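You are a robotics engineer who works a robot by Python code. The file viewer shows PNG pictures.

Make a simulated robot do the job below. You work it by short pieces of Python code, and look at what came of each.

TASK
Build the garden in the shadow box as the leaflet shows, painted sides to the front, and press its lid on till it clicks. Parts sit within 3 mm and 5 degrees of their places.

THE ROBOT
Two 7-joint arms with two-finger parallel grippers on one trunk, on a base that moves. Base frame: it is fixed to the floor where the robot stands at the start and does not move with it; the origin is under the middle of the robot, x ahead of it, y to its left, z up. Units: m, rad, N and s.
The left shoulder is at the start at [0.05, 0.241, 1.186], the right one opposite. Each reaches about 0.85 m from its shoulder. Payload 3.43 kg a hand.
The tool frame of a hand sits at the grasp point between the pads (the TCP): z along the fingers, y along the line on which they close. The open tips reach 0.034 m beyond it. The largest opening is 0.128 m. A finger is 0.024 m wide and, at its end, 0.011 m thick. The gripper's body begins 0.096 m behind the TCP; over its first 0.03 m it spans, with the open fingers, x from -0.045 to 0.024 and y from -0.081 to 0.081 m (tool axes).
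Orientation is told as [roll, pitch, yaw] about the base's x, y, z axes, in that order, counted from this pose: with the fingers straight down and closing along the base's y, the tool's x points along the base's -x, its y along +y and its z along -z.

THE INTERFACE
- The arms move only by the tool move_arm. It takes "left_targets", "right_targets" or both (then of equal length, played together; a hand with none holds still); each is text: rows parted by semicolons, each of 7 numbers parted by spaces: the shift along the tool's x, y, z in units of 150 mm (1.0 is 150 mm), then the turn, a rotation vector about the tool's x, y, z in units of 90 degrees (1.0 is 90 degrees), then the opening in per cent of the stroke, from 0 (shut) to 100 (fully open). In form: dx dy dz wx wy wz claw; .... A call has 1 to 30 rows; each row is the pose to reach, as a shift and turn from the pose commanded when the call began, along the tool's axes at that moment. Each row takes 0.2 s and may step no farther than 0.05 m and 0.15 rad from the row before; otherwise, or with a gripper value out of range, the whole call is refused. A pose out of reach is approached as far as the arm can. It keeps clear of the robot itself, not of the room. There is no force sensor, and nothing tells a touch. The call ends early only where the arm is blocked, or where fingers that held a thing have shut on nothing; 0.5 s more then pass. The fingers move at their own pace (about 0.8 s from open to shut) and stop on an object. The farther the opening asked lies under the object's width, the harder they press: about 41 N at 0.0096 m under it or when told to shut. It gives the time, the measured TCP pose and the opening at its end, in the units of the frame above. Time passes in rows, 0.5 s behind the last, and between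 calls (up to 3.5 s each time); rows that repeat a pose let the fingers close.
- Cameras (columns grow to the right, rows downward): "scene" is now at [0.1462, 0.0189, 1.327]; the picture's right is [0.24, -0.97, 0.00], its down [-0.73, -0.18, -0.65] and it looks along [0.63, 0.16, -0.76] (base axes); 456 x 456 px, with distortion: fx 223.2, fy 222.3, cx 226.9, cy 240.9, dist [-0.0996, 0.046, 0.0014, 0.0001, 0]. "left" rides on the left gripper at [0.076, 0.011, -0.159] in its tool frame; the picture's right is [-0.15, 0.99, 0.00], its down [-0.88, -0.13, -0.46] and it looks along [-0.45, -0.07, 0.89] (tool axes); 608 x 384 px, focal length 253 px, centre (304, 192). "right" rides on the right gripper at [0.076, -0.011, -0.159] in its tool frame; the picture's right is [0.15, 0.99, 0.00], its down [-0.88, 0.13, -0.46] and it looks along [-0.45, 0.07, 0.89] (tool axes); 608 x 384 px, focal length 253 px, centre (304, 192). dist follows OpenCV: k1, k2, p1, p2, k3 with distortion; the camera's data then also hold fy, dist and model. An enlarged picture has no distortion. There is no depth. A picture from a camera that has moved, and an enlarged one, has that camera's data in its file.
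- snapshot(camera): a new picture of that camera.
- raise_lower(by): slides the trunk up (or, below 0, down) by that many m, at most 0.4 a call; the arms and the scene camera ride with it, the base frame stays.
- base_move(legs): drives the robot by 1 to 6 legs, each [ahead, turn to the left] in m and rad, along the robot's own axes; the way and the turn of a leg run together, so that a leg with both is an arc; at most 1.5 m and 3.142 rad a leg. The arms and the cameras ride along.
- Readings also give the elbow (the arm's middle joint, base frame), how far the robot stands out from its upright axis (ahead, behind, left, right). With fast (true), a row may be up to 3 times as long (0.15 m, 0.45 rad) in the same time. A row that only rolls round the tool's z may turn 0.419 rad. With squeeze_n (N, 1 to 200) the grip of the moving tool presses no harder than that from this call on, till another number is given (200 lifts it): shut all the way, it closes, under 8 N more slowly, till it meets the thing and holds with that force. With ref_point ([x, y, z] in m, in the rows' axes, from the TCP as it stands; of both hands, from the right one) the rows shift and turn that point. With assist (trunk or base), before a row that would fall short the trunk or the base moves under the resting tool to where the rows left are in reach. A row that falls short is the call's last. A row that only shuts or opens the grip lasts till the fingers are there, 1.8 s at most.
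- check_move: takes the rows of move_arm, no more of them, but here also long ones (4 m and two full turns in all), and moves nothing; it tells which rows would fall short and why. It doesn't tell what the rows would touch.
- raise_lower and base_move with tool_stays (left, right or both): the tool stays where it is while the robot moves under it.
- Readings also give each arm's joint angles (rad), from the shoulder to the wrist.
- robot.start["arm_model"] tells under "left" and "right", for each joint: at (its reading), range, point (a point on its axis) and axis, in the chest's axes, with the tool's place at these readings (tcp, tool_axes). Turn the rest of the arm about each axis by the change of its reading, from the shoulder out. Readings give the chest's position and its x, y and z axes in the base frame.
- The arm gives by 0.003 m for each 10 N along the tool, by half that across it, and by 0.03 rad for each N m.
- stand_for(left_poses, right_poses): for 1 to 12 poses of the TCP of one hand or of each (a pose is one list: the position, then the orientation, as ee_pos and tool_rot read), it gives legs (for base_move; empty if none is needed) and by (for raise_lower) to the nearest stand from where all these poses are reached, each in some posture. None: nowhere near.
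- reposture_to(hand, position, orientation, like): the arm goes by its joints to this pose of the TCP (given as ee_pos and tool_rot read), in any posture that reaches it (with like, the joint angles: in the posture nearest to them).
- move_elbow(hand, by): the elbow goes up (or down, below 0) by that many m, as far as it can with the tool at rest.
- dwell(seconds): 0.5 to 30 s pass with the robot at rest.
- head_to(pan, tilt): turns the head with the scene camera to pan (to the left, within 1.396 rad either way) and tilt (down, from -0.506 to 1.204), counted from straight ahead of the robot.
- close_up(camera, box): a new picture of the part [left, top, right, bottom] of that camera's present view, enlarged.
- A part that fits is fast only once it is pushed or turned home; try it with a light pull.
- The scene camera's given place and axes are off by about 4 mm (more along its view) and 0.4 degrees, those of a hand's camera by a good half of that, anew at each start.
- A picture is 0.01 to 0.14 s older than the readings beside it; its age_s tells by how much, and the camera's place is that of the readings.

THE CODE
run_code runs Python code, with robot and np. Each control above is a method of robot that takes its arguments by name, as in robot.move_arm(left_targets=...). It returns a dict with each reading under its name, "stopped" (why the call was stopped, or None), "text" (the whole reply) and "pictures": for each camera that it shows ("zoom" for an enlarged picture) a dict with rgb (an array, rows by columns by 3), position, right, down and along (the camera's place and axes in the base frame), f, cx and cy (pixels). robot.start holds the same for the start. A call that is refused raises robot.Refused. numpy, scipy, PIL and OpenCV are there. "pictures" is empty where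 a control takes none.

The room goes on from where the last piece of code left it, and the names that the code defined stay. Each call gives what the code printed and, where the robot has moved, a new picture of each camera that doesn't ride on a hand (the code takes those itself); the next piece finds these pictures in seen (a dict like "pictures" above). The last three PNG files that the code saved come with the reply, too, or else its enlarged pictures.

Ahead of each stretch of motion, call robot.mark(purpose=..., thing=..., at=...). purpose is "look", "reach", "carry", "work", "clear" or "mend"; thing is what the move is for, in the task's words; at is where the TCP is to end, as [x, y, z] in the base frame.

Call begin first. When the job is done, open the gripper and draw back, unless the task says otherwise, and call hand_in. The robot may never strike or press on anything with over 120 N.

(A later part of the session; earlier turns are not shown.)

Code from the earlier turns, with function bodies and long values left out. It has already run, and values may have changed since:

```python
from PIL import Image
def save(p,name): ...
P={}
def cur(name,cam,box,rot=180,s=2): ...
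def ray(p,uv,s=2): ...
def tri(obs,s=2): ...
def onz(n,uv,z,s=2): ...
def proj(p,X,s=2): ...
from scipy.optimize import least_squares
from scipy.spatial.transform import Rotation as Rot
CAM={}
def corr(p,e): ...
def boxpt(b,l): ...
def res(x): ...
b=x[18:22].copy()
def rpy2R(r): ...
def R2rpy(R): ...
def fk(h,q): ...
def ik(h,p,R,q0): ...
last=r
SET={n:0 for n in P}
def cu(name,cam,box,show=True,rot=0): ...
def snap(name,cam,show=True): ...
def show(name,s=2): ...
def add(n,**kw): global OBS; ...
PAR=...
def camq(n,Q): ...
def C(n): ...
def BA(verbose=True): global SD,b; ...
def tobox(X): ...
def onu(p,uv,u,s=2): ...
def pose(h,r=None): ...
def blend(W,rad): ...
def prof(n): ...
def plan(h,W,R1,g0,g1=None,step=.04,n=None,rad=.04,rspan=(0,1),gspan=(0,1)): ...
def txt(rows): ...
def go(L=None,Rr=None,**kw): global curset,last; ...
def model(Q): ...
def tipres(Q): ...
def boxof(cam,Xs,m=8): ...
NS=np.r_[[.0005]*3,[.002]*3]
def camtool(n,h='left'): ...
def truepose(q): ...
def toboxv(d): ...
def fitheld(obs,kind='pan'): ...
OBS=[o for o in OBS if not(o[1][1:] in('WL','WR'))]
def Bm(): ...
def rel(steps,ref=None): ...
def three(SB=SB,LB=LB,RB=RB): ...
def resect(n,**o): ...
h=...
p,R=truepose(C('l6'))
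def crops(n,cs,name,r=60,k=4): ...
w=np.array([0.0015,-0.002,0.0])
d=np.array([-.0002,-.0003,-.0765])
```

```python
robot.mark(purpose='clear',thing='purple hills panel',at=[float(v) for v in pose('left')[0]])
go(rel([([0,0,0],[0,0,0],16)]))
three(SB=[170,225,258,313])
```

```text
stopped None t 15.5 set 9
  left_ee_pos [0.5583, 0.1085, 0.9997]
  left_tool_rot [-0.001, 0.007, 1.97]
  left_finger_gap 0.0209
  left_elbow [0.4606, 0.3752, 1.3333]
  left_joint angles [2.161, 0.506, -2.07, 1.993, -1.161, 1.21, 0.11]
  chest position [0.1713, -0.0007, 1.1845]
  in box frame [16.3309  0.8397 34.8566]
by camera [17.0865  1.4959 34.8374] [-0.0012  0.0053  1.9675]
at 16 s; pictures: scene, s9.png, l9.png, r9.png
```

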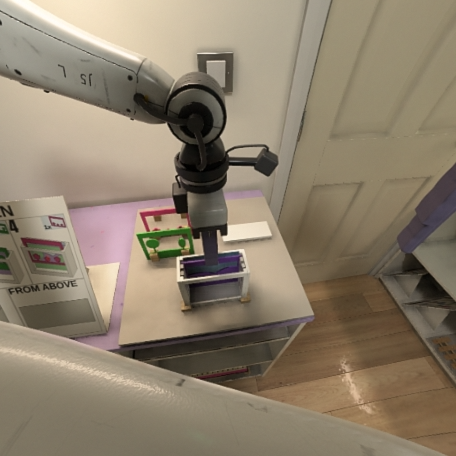

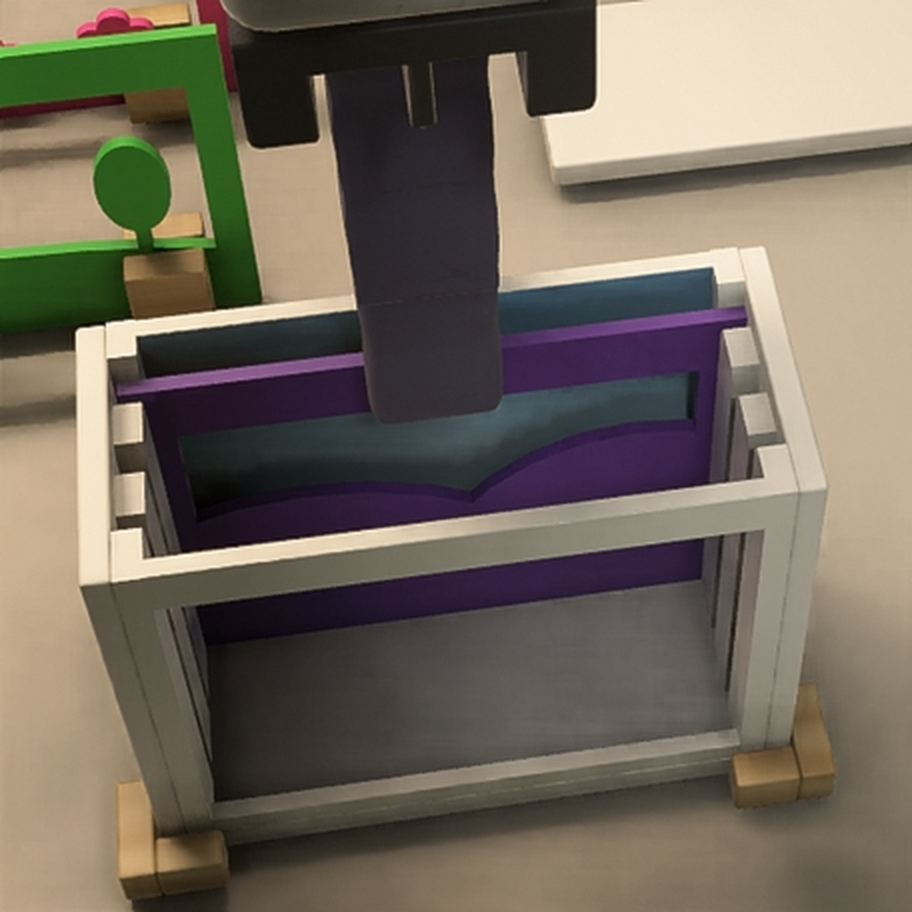

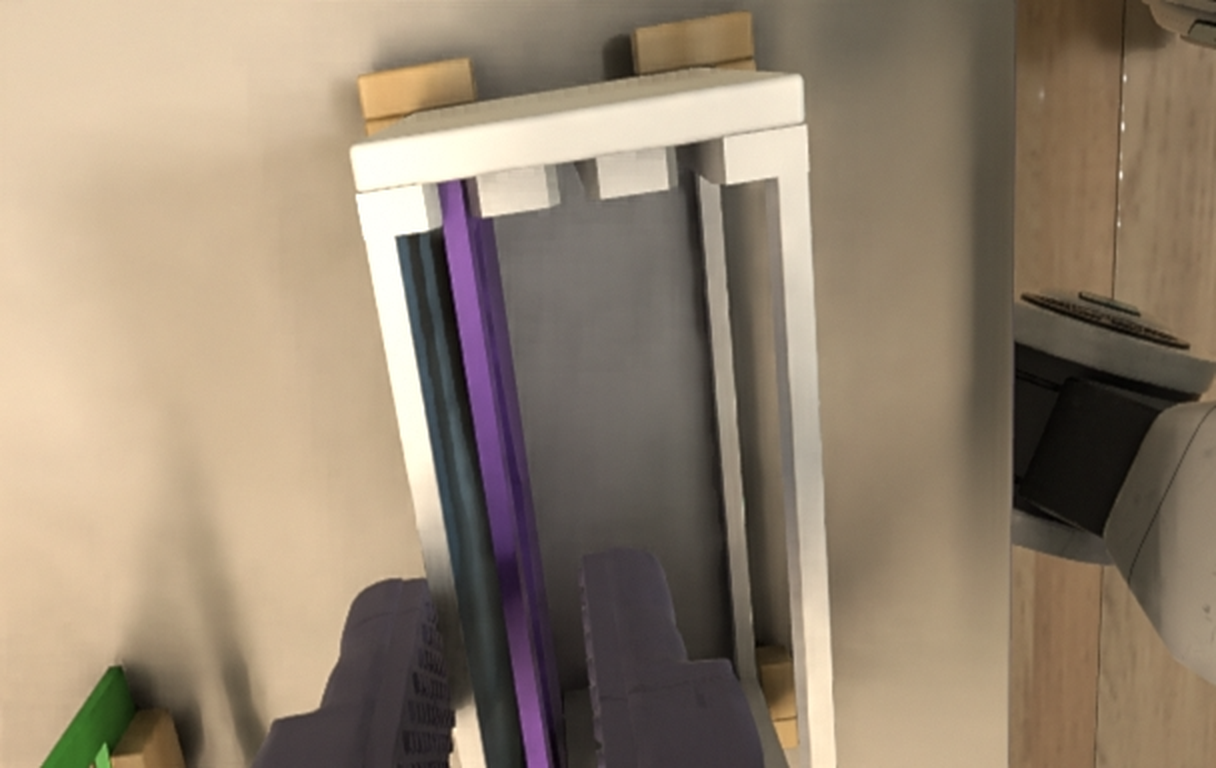

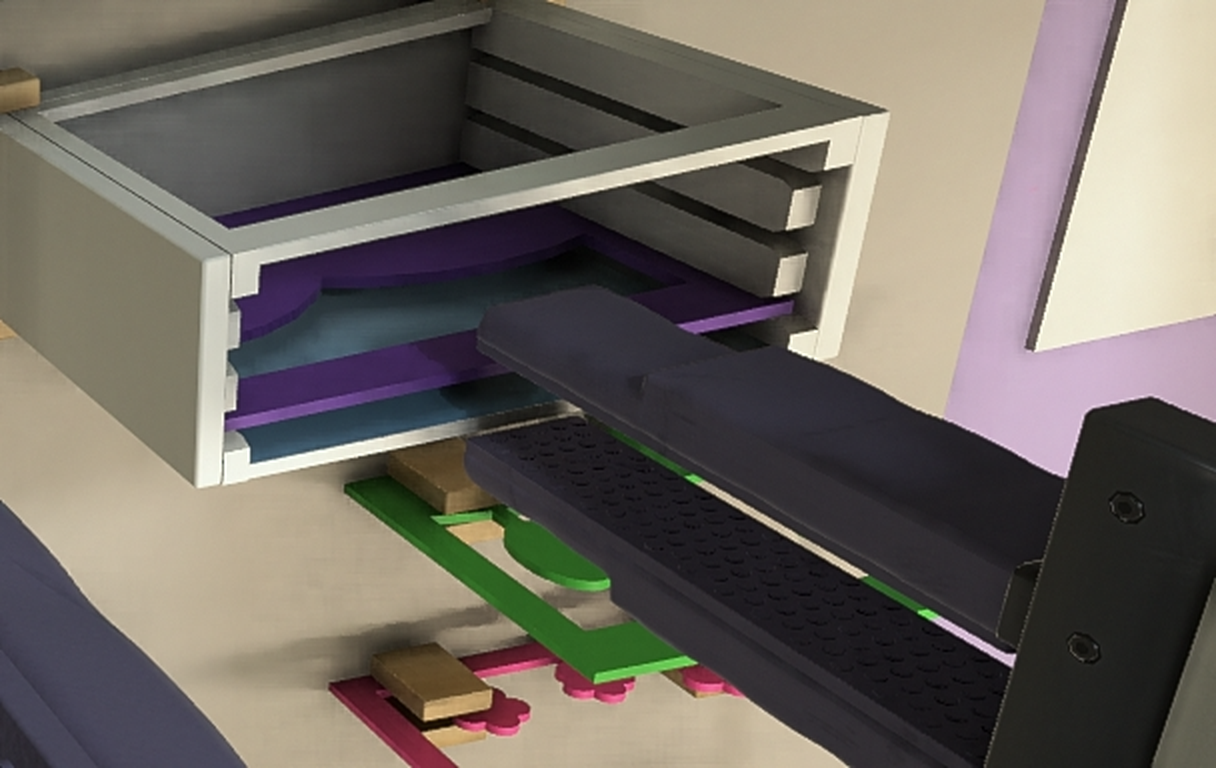

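```python
_pose=pose
def pose(h,r=None):
    if r is not None or h!='left': return _pose(h,r)
    p1,R1=_pose(h);q=robot.snapshot(camera='left')['pictures']['left'];p2,R2=truepose(corr(q,PAR['Eleft']))
    return (p1+p2)/2,Rot.from_matrix([R1,R2]).mean().as_matrix()
print('purple top left',tobox(tri([(C('s9'),(118,396)),(C('r9'),(794,302))])[0])*1000)
RG=rpy2R([0,0,0.399+np.pi/2])
p=pose('left')[0]
tgt=boxpt(PAR['g'],(0.0016,0,0.026))
L=plan('left',[p+[0,0,.03],tgt+[0,0,.05],tgt],RG,16,18,step=.03,rad=.025,rspan=(.1,.8))
robot.mark(purpose='reach',thing='green trees panel',at=[float(v) for v in tgt])
go(L);print(tobox(tgt)*1000,tobox(pose('left')[0])*1000,R2rpy(pose('left')[1]))
cu('l10','left',[215,70,415,235]);cu('s10','scene',[126,195,206,275]);
```

```text
purple top left [16.2448 60.9709 -5.8244]
stopped None t 17.8 set 10
  left_ee_pos [0.6158, 0.2387, 0.9766]
  left_tool_rot [0.003, -0.003, 1.978]
  left_finger_gap 0.0209
  left_elbow [0.4212, 0.4533, 1.2945]
  left_joint angles [2.119, 0.801, -2.197, 1.862, -1.257, 1.276, -0.271]
  chest position [0.1714, 0.0003, 1.1857]
  in box frame [119.8241  98.5508  11.7566]
[119.9582  99.9344  11.8742] [120.3883  99.2184  12.0025] [ 0.0041 -0.0021  1.9772]
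at 18 s; pictures: scene, l10.png, s10.png
```

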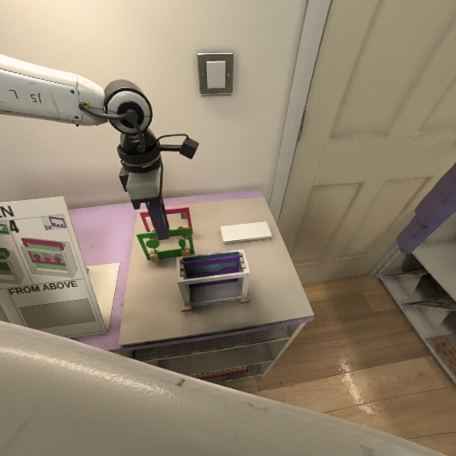

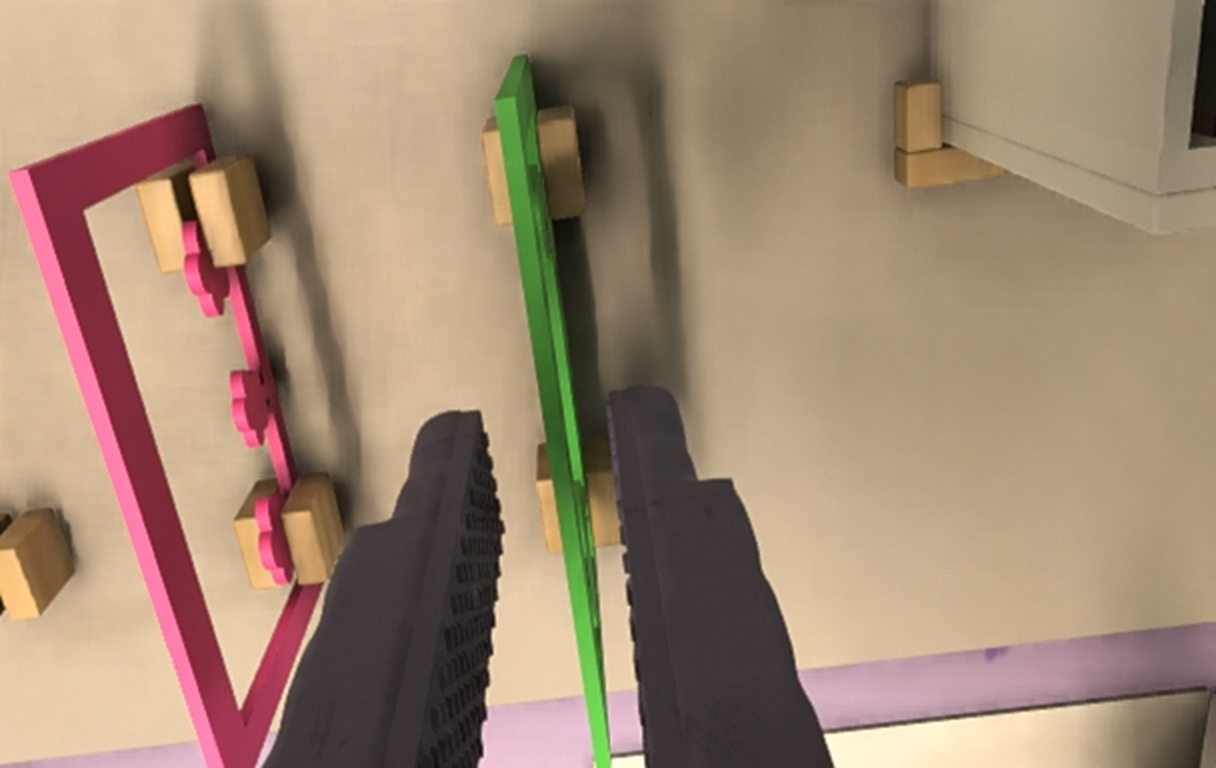

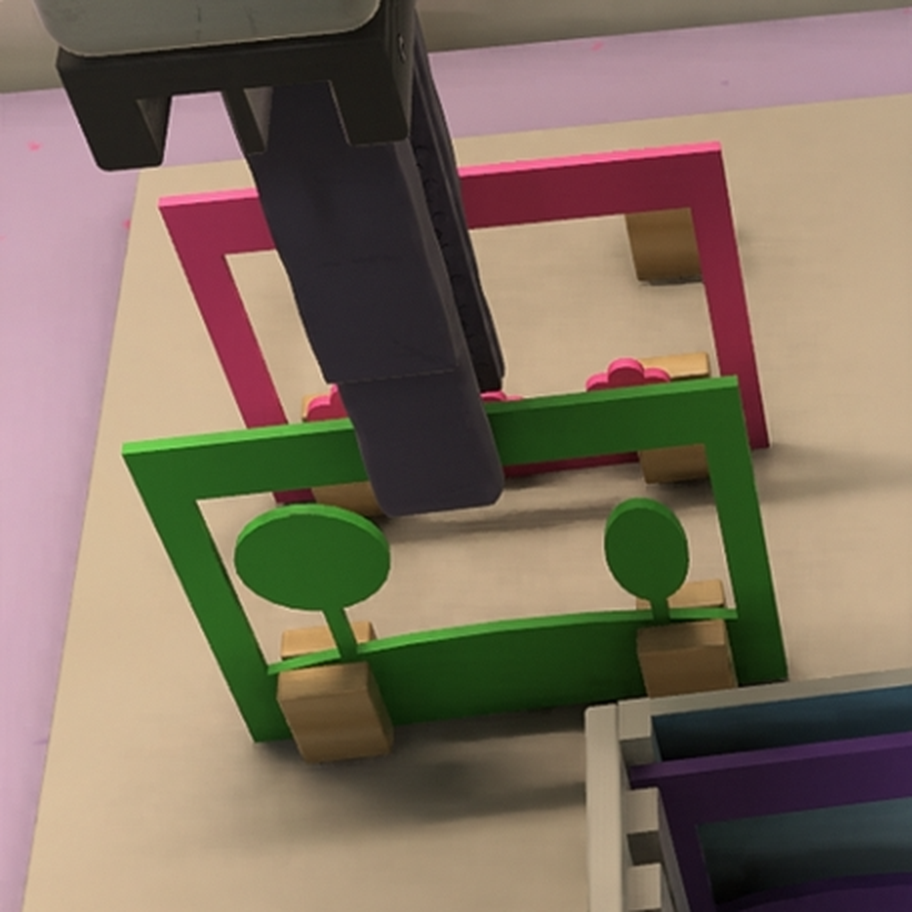

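```python
go(rel([([0,0,0],[0,0,0],0)]),squeeze_n=25)
def carry(c,slot,name,hover=0.004):
    p,R=pose('left');e=R2rpy(R)
    loc=R.T@(boxpt(PAR[c],(0.0016,0,-PAR['pan'][1]))-p);loc[1]=0
    Rt=rpy2R([0.001,e[1],b[3]+np.pi/2+0.001])
    tgt=boxpt(b,(slot,0,hover))-Rt@loc
    L=plan('left',[p+[0,0,.15],np.r_[tgt[:2],1.127],tgt],Rt,0,step=.035,rad=[.03,.022],rspan=(.3,.9))
    robot.mark(purpose='carry',thing=name,at=[float(v) for v in tgt])
    go(L);print(loc,tobox(tgt)*1000,R2rpy(Rt))
if 0.001<last['left_finger_gap']<0.004:
    carry('g',0.00115,'green trees panel');three()
```

```text
stopped None t 19.0 set 11
  left_ee_pos [0.6157, 0.2387, 0.9765]
  left_tool_rot [0.003, -0.001, 1.978]
  left_finger_gap 0.0017
  left_elbow [0.4212, 0.4533, 1.2945]
  left_joint angles [2.119, 0.801, -2.197, 1.862, -1.258, 1.276, -0.271]
  chest position [0.1713, 0.0003, 1.1856]
  in box frame [119.7319  98.5895  11.6566]
stopped None t 21.6 set 12
  left_ee_pos [0.5446, 0.1013, 1.0958]
  left_tool_rot [0.002, -0.002, 1.968]
  left_finger_gap 0.0018
  left_elbow [0.4252, 0.3738, 1.3753]
  left_joint angles [2.349, 0.503, -1.983, 1.929, -0.929, 1.379, 0.044]
  chest position [0.1714, 0.0004, 1.1852]
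  in box frame [  0.9108  -0.4837 130.9566]
[-0.0005  0.      0.1256] [  1.2763  -0.6647 129.632 ] [ 0.001  -0.001   1.9701]
by camera [  1.5141   2.2305 128.6894] [ 0.004  -0.0015  1.9697]
at 22 s; pictures: scene, s12.png, l12.png, r12.png
```

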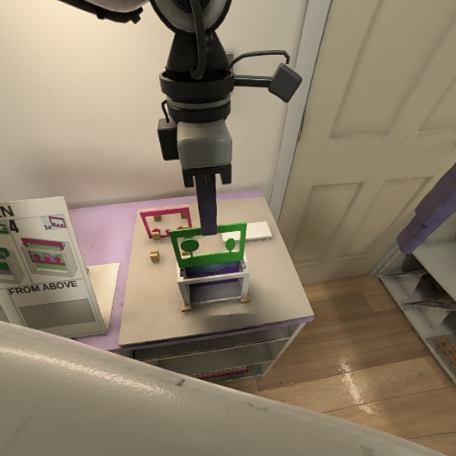

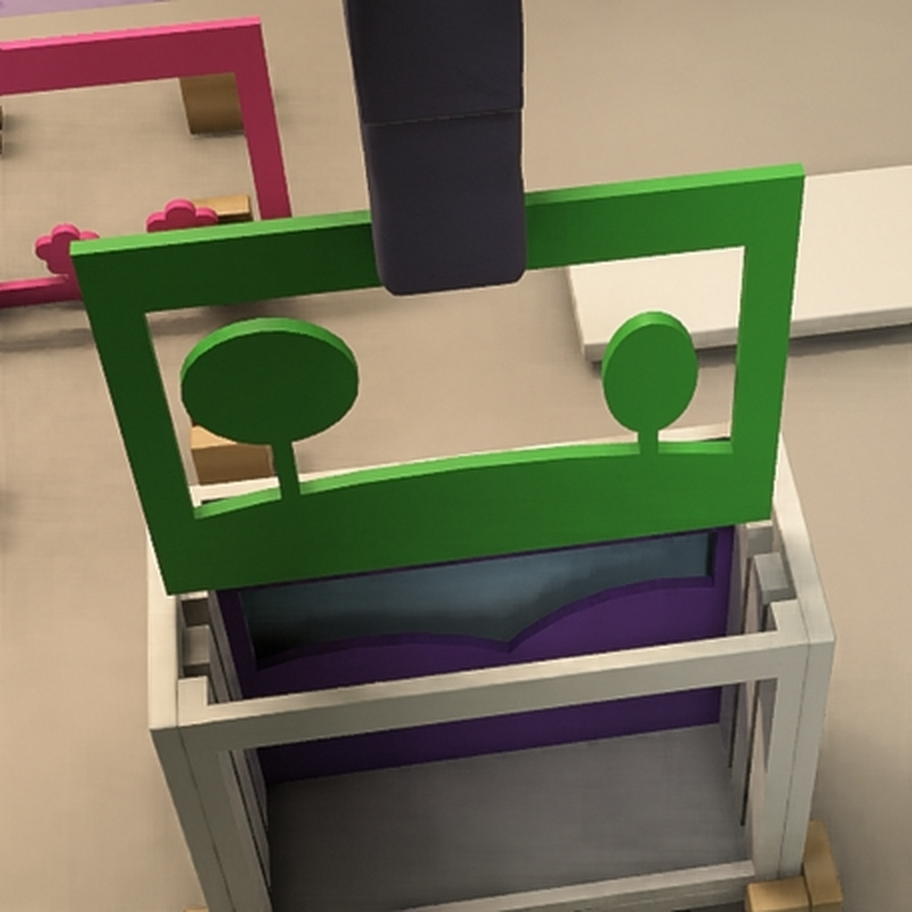

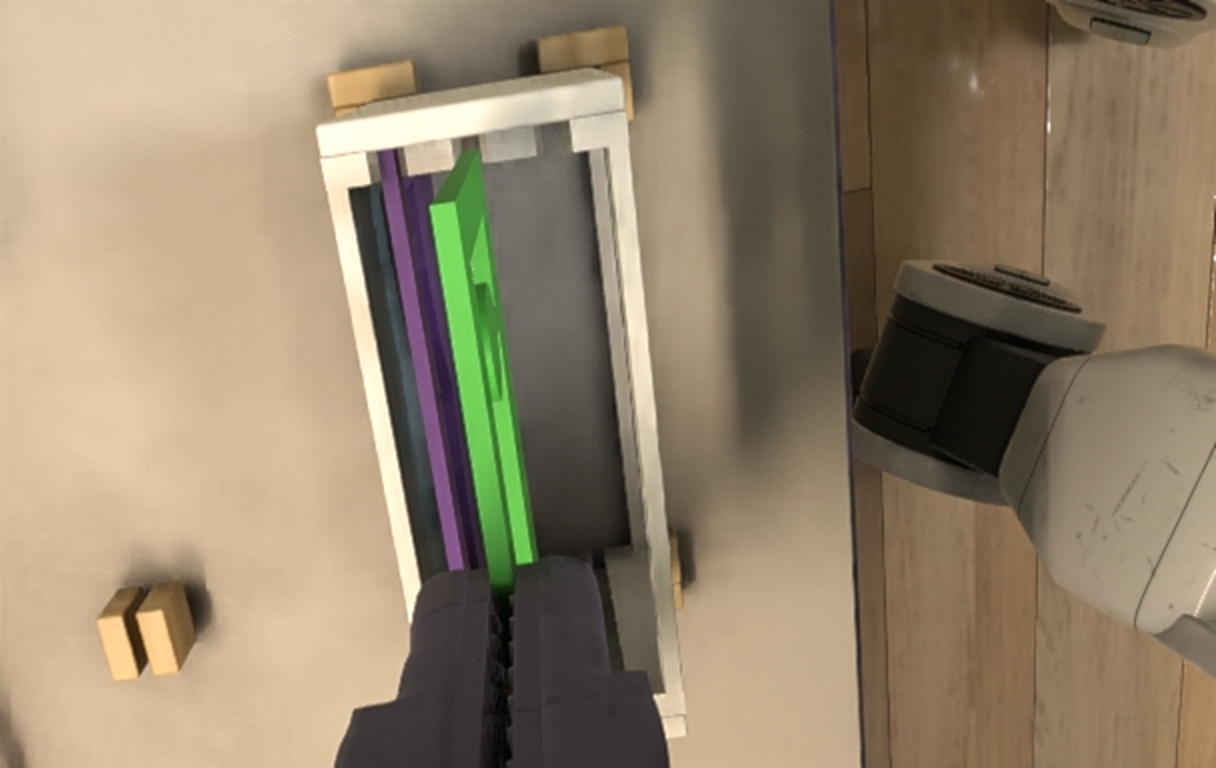

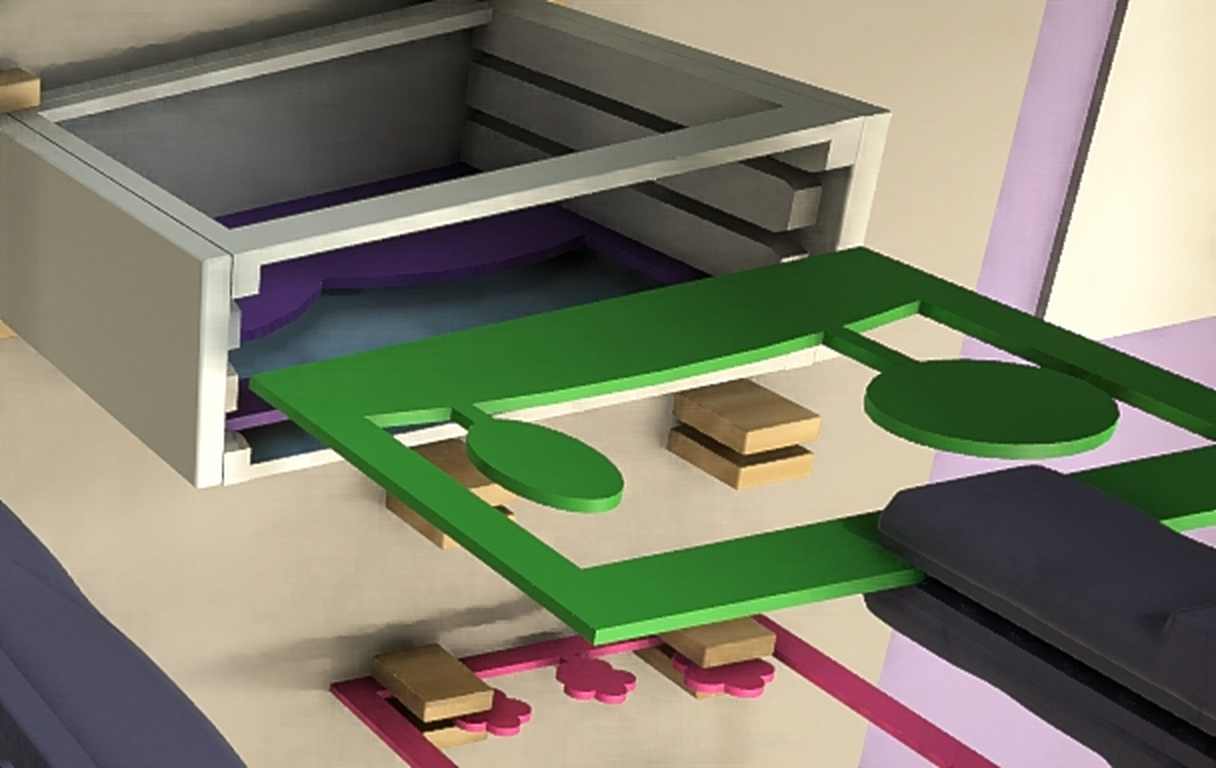

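```python
NS=np.r_[[.0009]*3,[.002]*3]
resect('s12',FL=(149,730),FR=(835,640),iFL=(207,705),iFR=(776,632),winTL=(230,751),winTR=(777,677),winBR=(753,872),pTR=(261,26))
resect('l12',FL=(686,735),FR=(623,77),BR=(316,127),iFL=(665,692),iFR=(607,148),iBR=(348,188))
resect('r12',FL=(890,111),FR=(203,260),BR=(196,488),iFL=(828,141),iFR=(260,265),winBL=(491,8),winBR=(38,111),pBR=(329,685))
h=fitheld({'s12':dict(TL=(70,255),TR=(805,177),BL=(166,595),BR=(772,518)),'l12':dict(TR=(455,203),BR=(478,149)),'r12':dict(BL=(862,245),BR=(252,377),TR=(595,630))})
p,R=truepose(C('l12'));print(tobox(p)*1000,R2rpy(R))
cu('l12z','left',[252,50,353,114]);cu('s12z','scene',[174,225,250,301],False)
crops('s12z',[proj(C('s12z'),boxpt(b,(.0,v,0))) for v in (.062,-.062)],'c.png')
```

```text
s12 [-1.  -0.6 -2.4 -1.   1.4 -0.1] 13.2
l12 [-0.1 -0.6 -1.9  0.   1.1 -1. ] 2.6
r12 [ 0.6  0.3 -1.2 -0.1 -1.  -1. ] 2.5
ref (mm) [0.62 1.83 5.08] rot u,v,z [-0.0002  0.0054 -0.0003] top [  1.16   1.85 104.68] res [ 3.4  1.4 -0.9 -0.8  2.7 -0.3 -2.2  0.2 -0.4  0.6  0.7  0.5  1.3  1.4
 -0.6 -1.   1.1 -0.3]
[  1.2411   0.8437 130.1191] [ 0.0044 -0.0015  1.9711]
at 22 s; pictures: l12z.png, c.png
```

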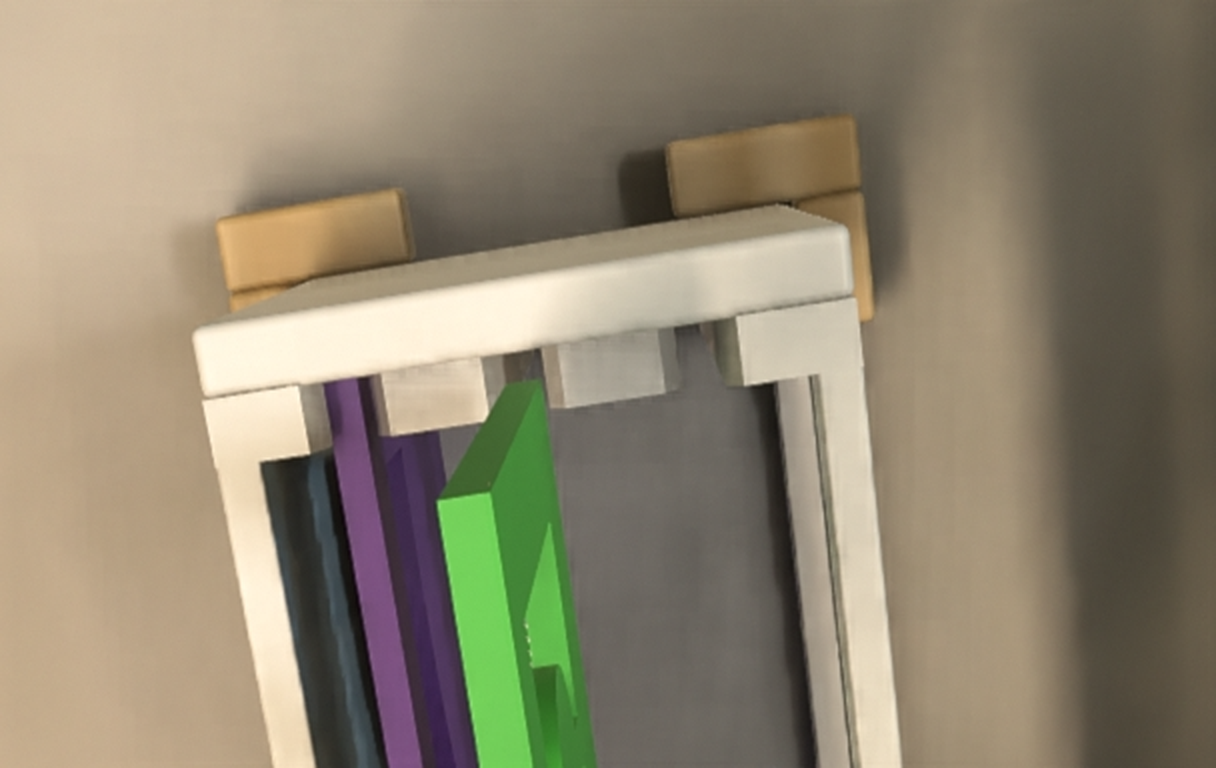

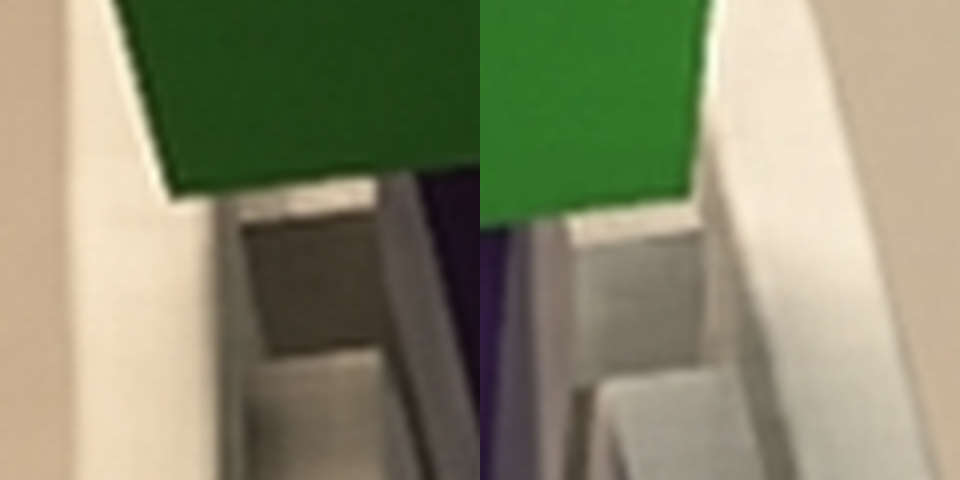

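```python
OBS=[o for o in OBS if o[0] not in('s12','r12','l12')]
resect('s12',FL=(149,730),FR=(835,640),iFL=(207,705),iFR=(776,632),winTR=(777,677),winBR=(753,872))
resect('r12',FL=(890,111),FR=(203,260),BR=(196,488),iFL=(828,141),iFR=(260,265),winBL=(491,8),winBR=(38,111))
M=model(PAR);print({k:proj(C('s12'),M[k]).round(1) for k in ['FL','FR','iFL','iFR','winTL','winTR','winBR','pTR']})
h=fitheld({'s12':dict(TL=(70,255),TR=(805,177),BL=(166,595),BR=(772,518)),'l12':dict(TR=(455,203),BR=(478,149)),'r12':dict(BL=(862,245),BR=(252,377),TR=(595,630))})
crops('s12',[(149,730),(835,640),(207,705),(776,632)],'c.png',r=25,k=6)
crops('s12',[(70,255),(805,177),(166,595),(772,518)],'c2.png',r=25,k=6)
```

```text
s12 [-0.2 -0.8 -0.1 -2.1 -0.1 -1.6] 1.8
r12 [-0.1  0.  -0.5 -1.5  1.1 -1.9] 2.0
{'FL': array([148.9, 729.8]), 'FR': array([835., 639.]), 'iFL': array([207.5, 705.4]), 'iFR': array([775.7, 630.7]), 'winTL': array([215.9, 752.8]), 'winTR': array([776.6, 677.7]), 'winBR': array([753.2, 873.5]), 'pTR': array([261.9,  22.2])}
ref (mm) [0.53 1.72 4.95] rot u,v,z [0.0001 0.0038 0.0022] top [  0.91   1.71 104.56] res [-0.7  0.8 -0.1 -2.1 -0.1  0.  -2.  -0.   0.3 -0.9  0.3 -0.1 -0.   0.8
 -1.7 -1.1  0.3 -0.3]
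at 22 s; pictures: c.png, c2.png
```

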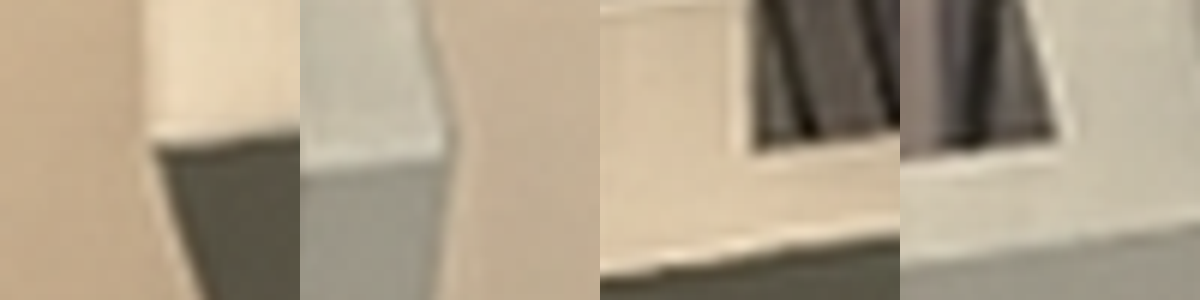

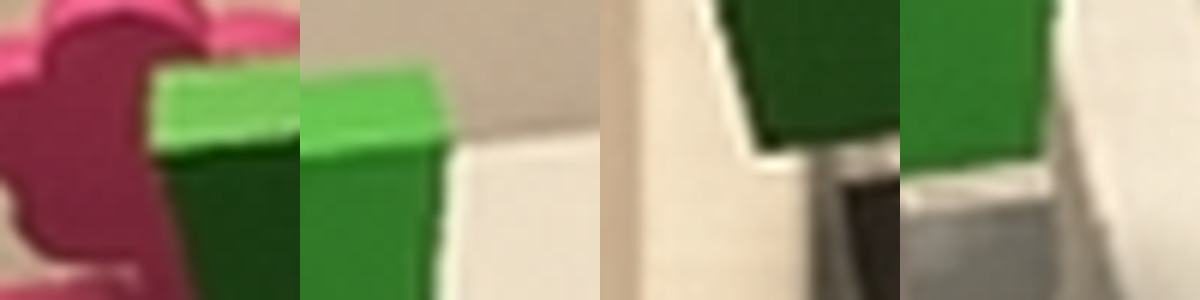

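```python
robot.mark(purpose='carry',thing='green trees panel',at=[float(v) for v in boxpt(b,(0.00115,0,0.030))])
go(rel([([.0006,-.0017,-.0035],[0,-.002,-.001],0)],h[:3]))
three()
```

```text
stopped None t 22.2 set 13
  left_ee_pos [0.546, 0.1001, 1.0908]
  left_tool_rot [0.001, -0.003, 1.968]
  left_finger_gap 0.0018
  left_elbow [0.4304, 0.3724, 1.3765]
  left_joint angles [2.34, 0.494, -1.988, 1.925, -0.937, 1.37, 0.044]
  chest position [0.1713, 0.0003, 1.1852]
  in box frame [  1.7359  -2.1328 125.9566]
by camera [  2.4796  -0.8127 126.6771] [ 0.0024 -0.0037  1.9673]
at 22 s; pictures: scene, s13.png, l13.png, r13.png
```

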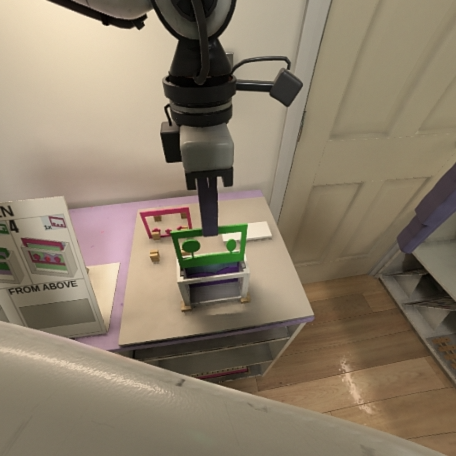

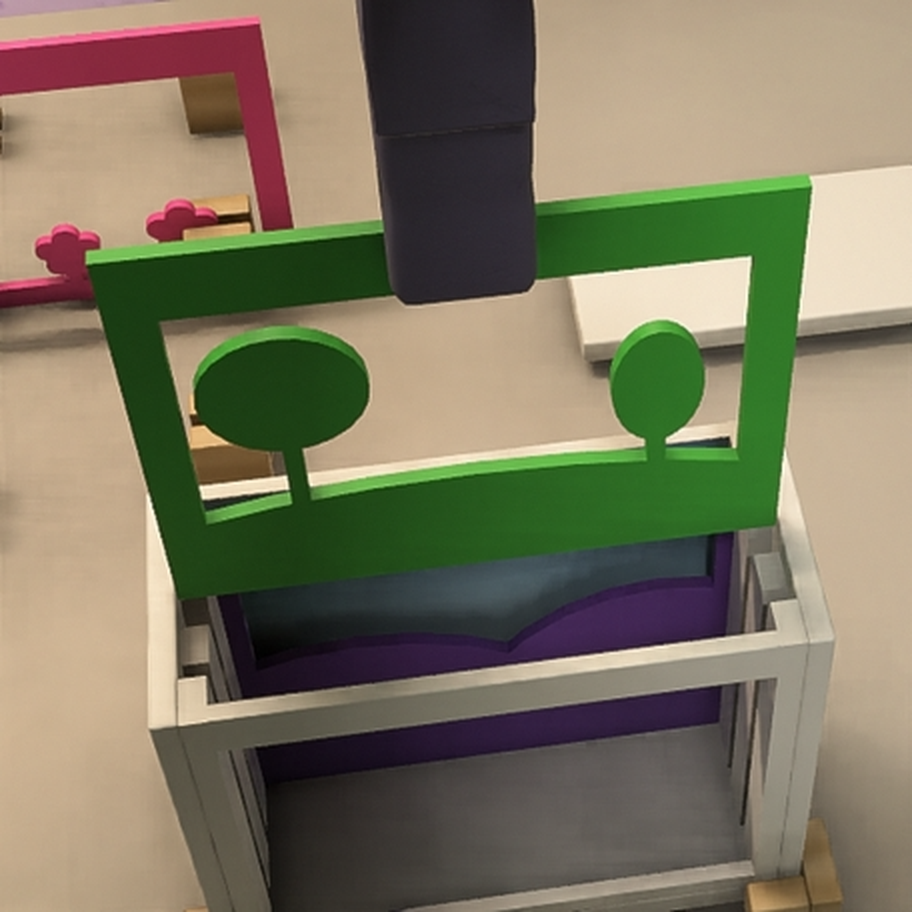

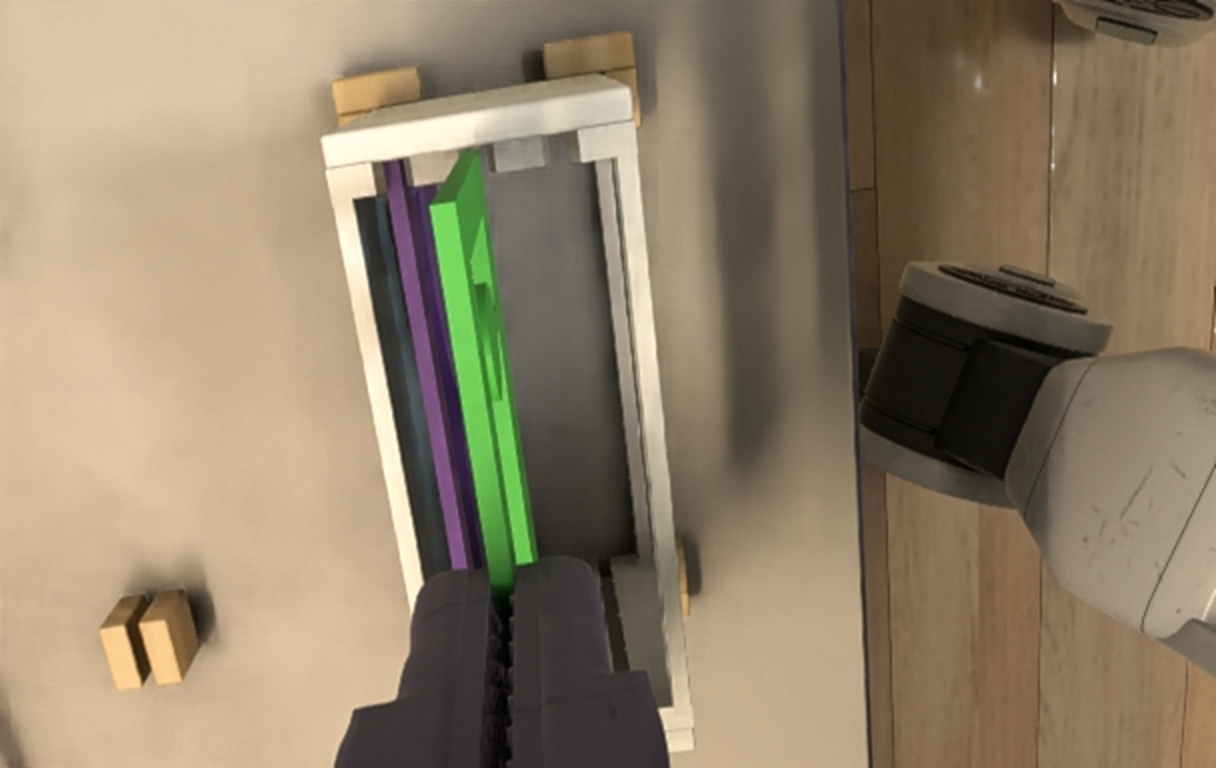

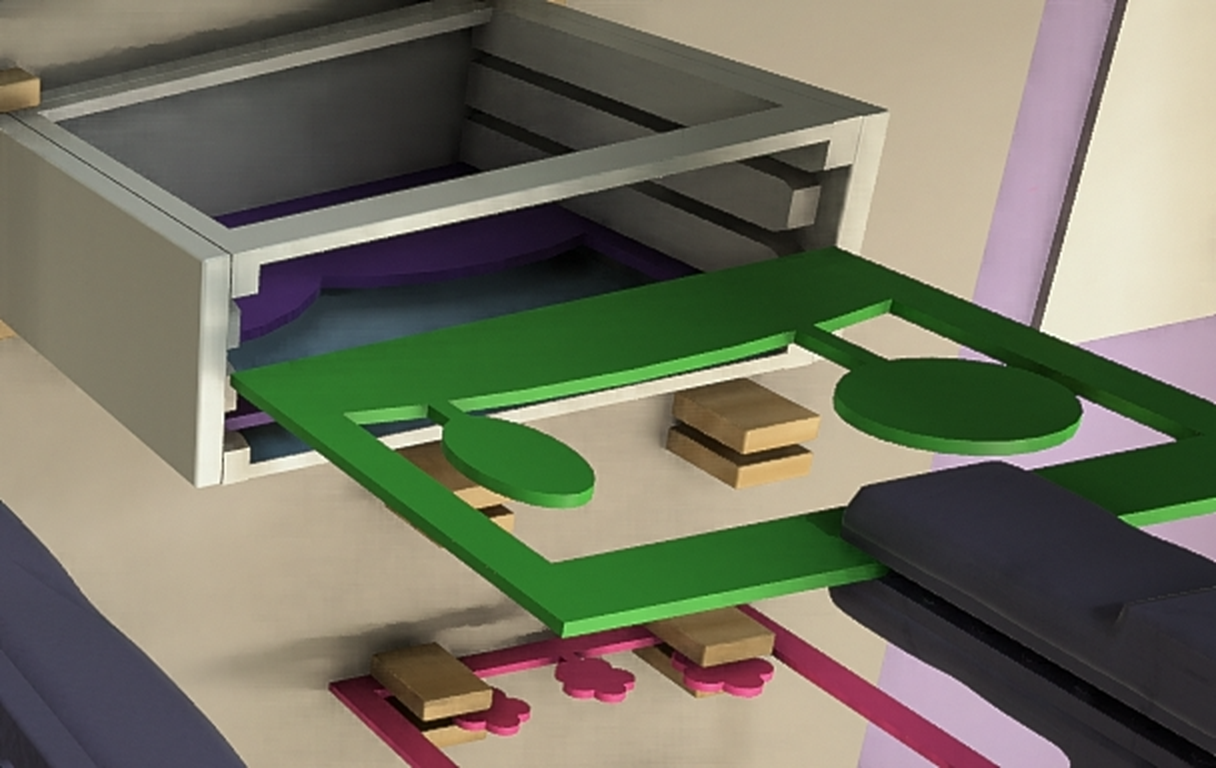

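```python
resect('s13',FL=(149,729),FR=(835,640),iFL=(207,705),iFR=(776,631),winTR=(777,677),winBR=(753,872))
resect('r13',FL=(888,110),FR=(202,260),BR=(195,488),iFL=(827,140),iFR=(259,265),winBL=(490,8),winBR=(37,111))
resect('l13',FL=(694,748),FR=(631,85),BR=(320,137),iFL=(672,706),iFR=(615,157),iBR=(353,199))
h=fitheld({'s13':dict(TL=(86,265),TR=(811,188),BL=(178,600),BR=(777,524)),'l13':dict(TR=(455,203),BR=(478,149)),'r13':dict(BL=(835,246),BR=(232,375),TR=(563,624))})
cu('l13z','left',[252,50,353,114]);cu('s13z','scene',[174,225,250,301],False)
crops('s13z',[proj(C('s13z'),boxpt(b,(.0,v,0))) for v in (.062,-.062)],'c.png')
```

```text
s13 [-0.2 -0.6 -0.1 -2.  -0.3 -1.8] 1.6
r13 [ 0.1 -0.  -0.3 -0.7  0.9 -0.9] 1.9
l13 [ 0.  -0.6  0.5 -0.2  1.4 -1.7] 2.7
ref (mm) [1.7  0.05 0.93] rot u,v,z [0.0016 0.0023 0.0012] top [  1.93  -0.1  100.54] res [-0.9  0.3  1.3 -1.7 -0.8 -0.7 -1.4 -0.1 -0.6 -0.4 -0.3 -0.4 -0.3 -0.5
 -1.6 -1.1  0.9 -1.5]
at 22 s; pictures: l13z.png, c.png
```

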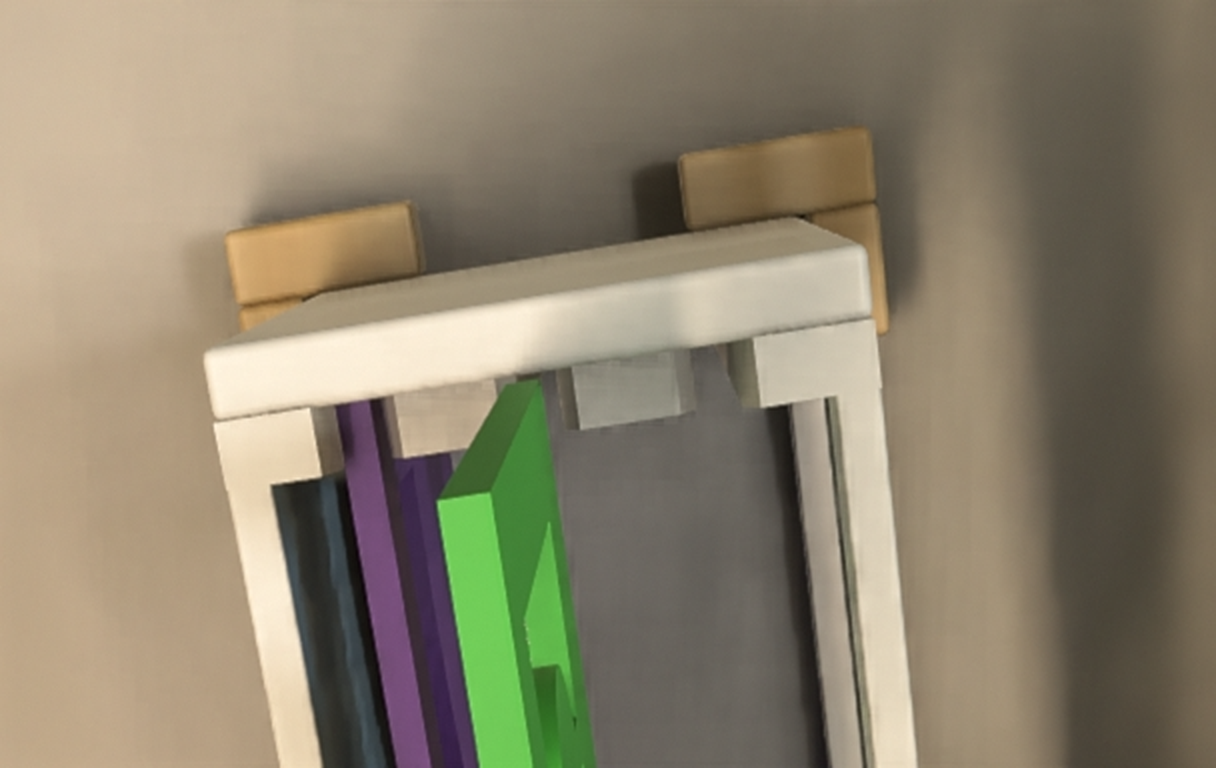

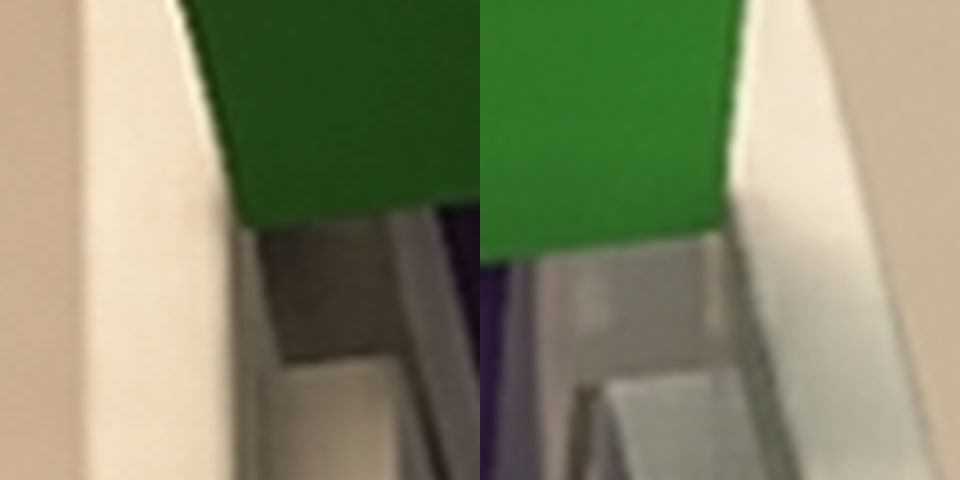

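```python
w=[0,0,0]
go(rel([([-.0004,.0001,-.003],w,0),([-.0005,.0001,-.008],w,0),([-.0005,.0001,-.014],w,0)]))
three()
```

```text
stopped None t 23.2 set 14
  left_ee_pos [0.5456, 0.0998, 1.0762]
  left_tool_rot [0.002, -0.003, 1.968]
  left_finger_gap 0.0018
  left_elbow [0.4322, 0.374, 1.371]
  left_joint angles [2.32, 0.496, -2.0, 1.95, -0.963, 1.34, 0.061]
  chest position [0.1714, 0.0003, 1.1852]
  in box frame [  1.2508  -2.2542 111.3566]
by camera [  1.4449  -0.0105 112.0798] [ 0.0037 -0.0039  1.9681]
at 23 s; pictures: scene, s14.png, l14.png, r14.png
```

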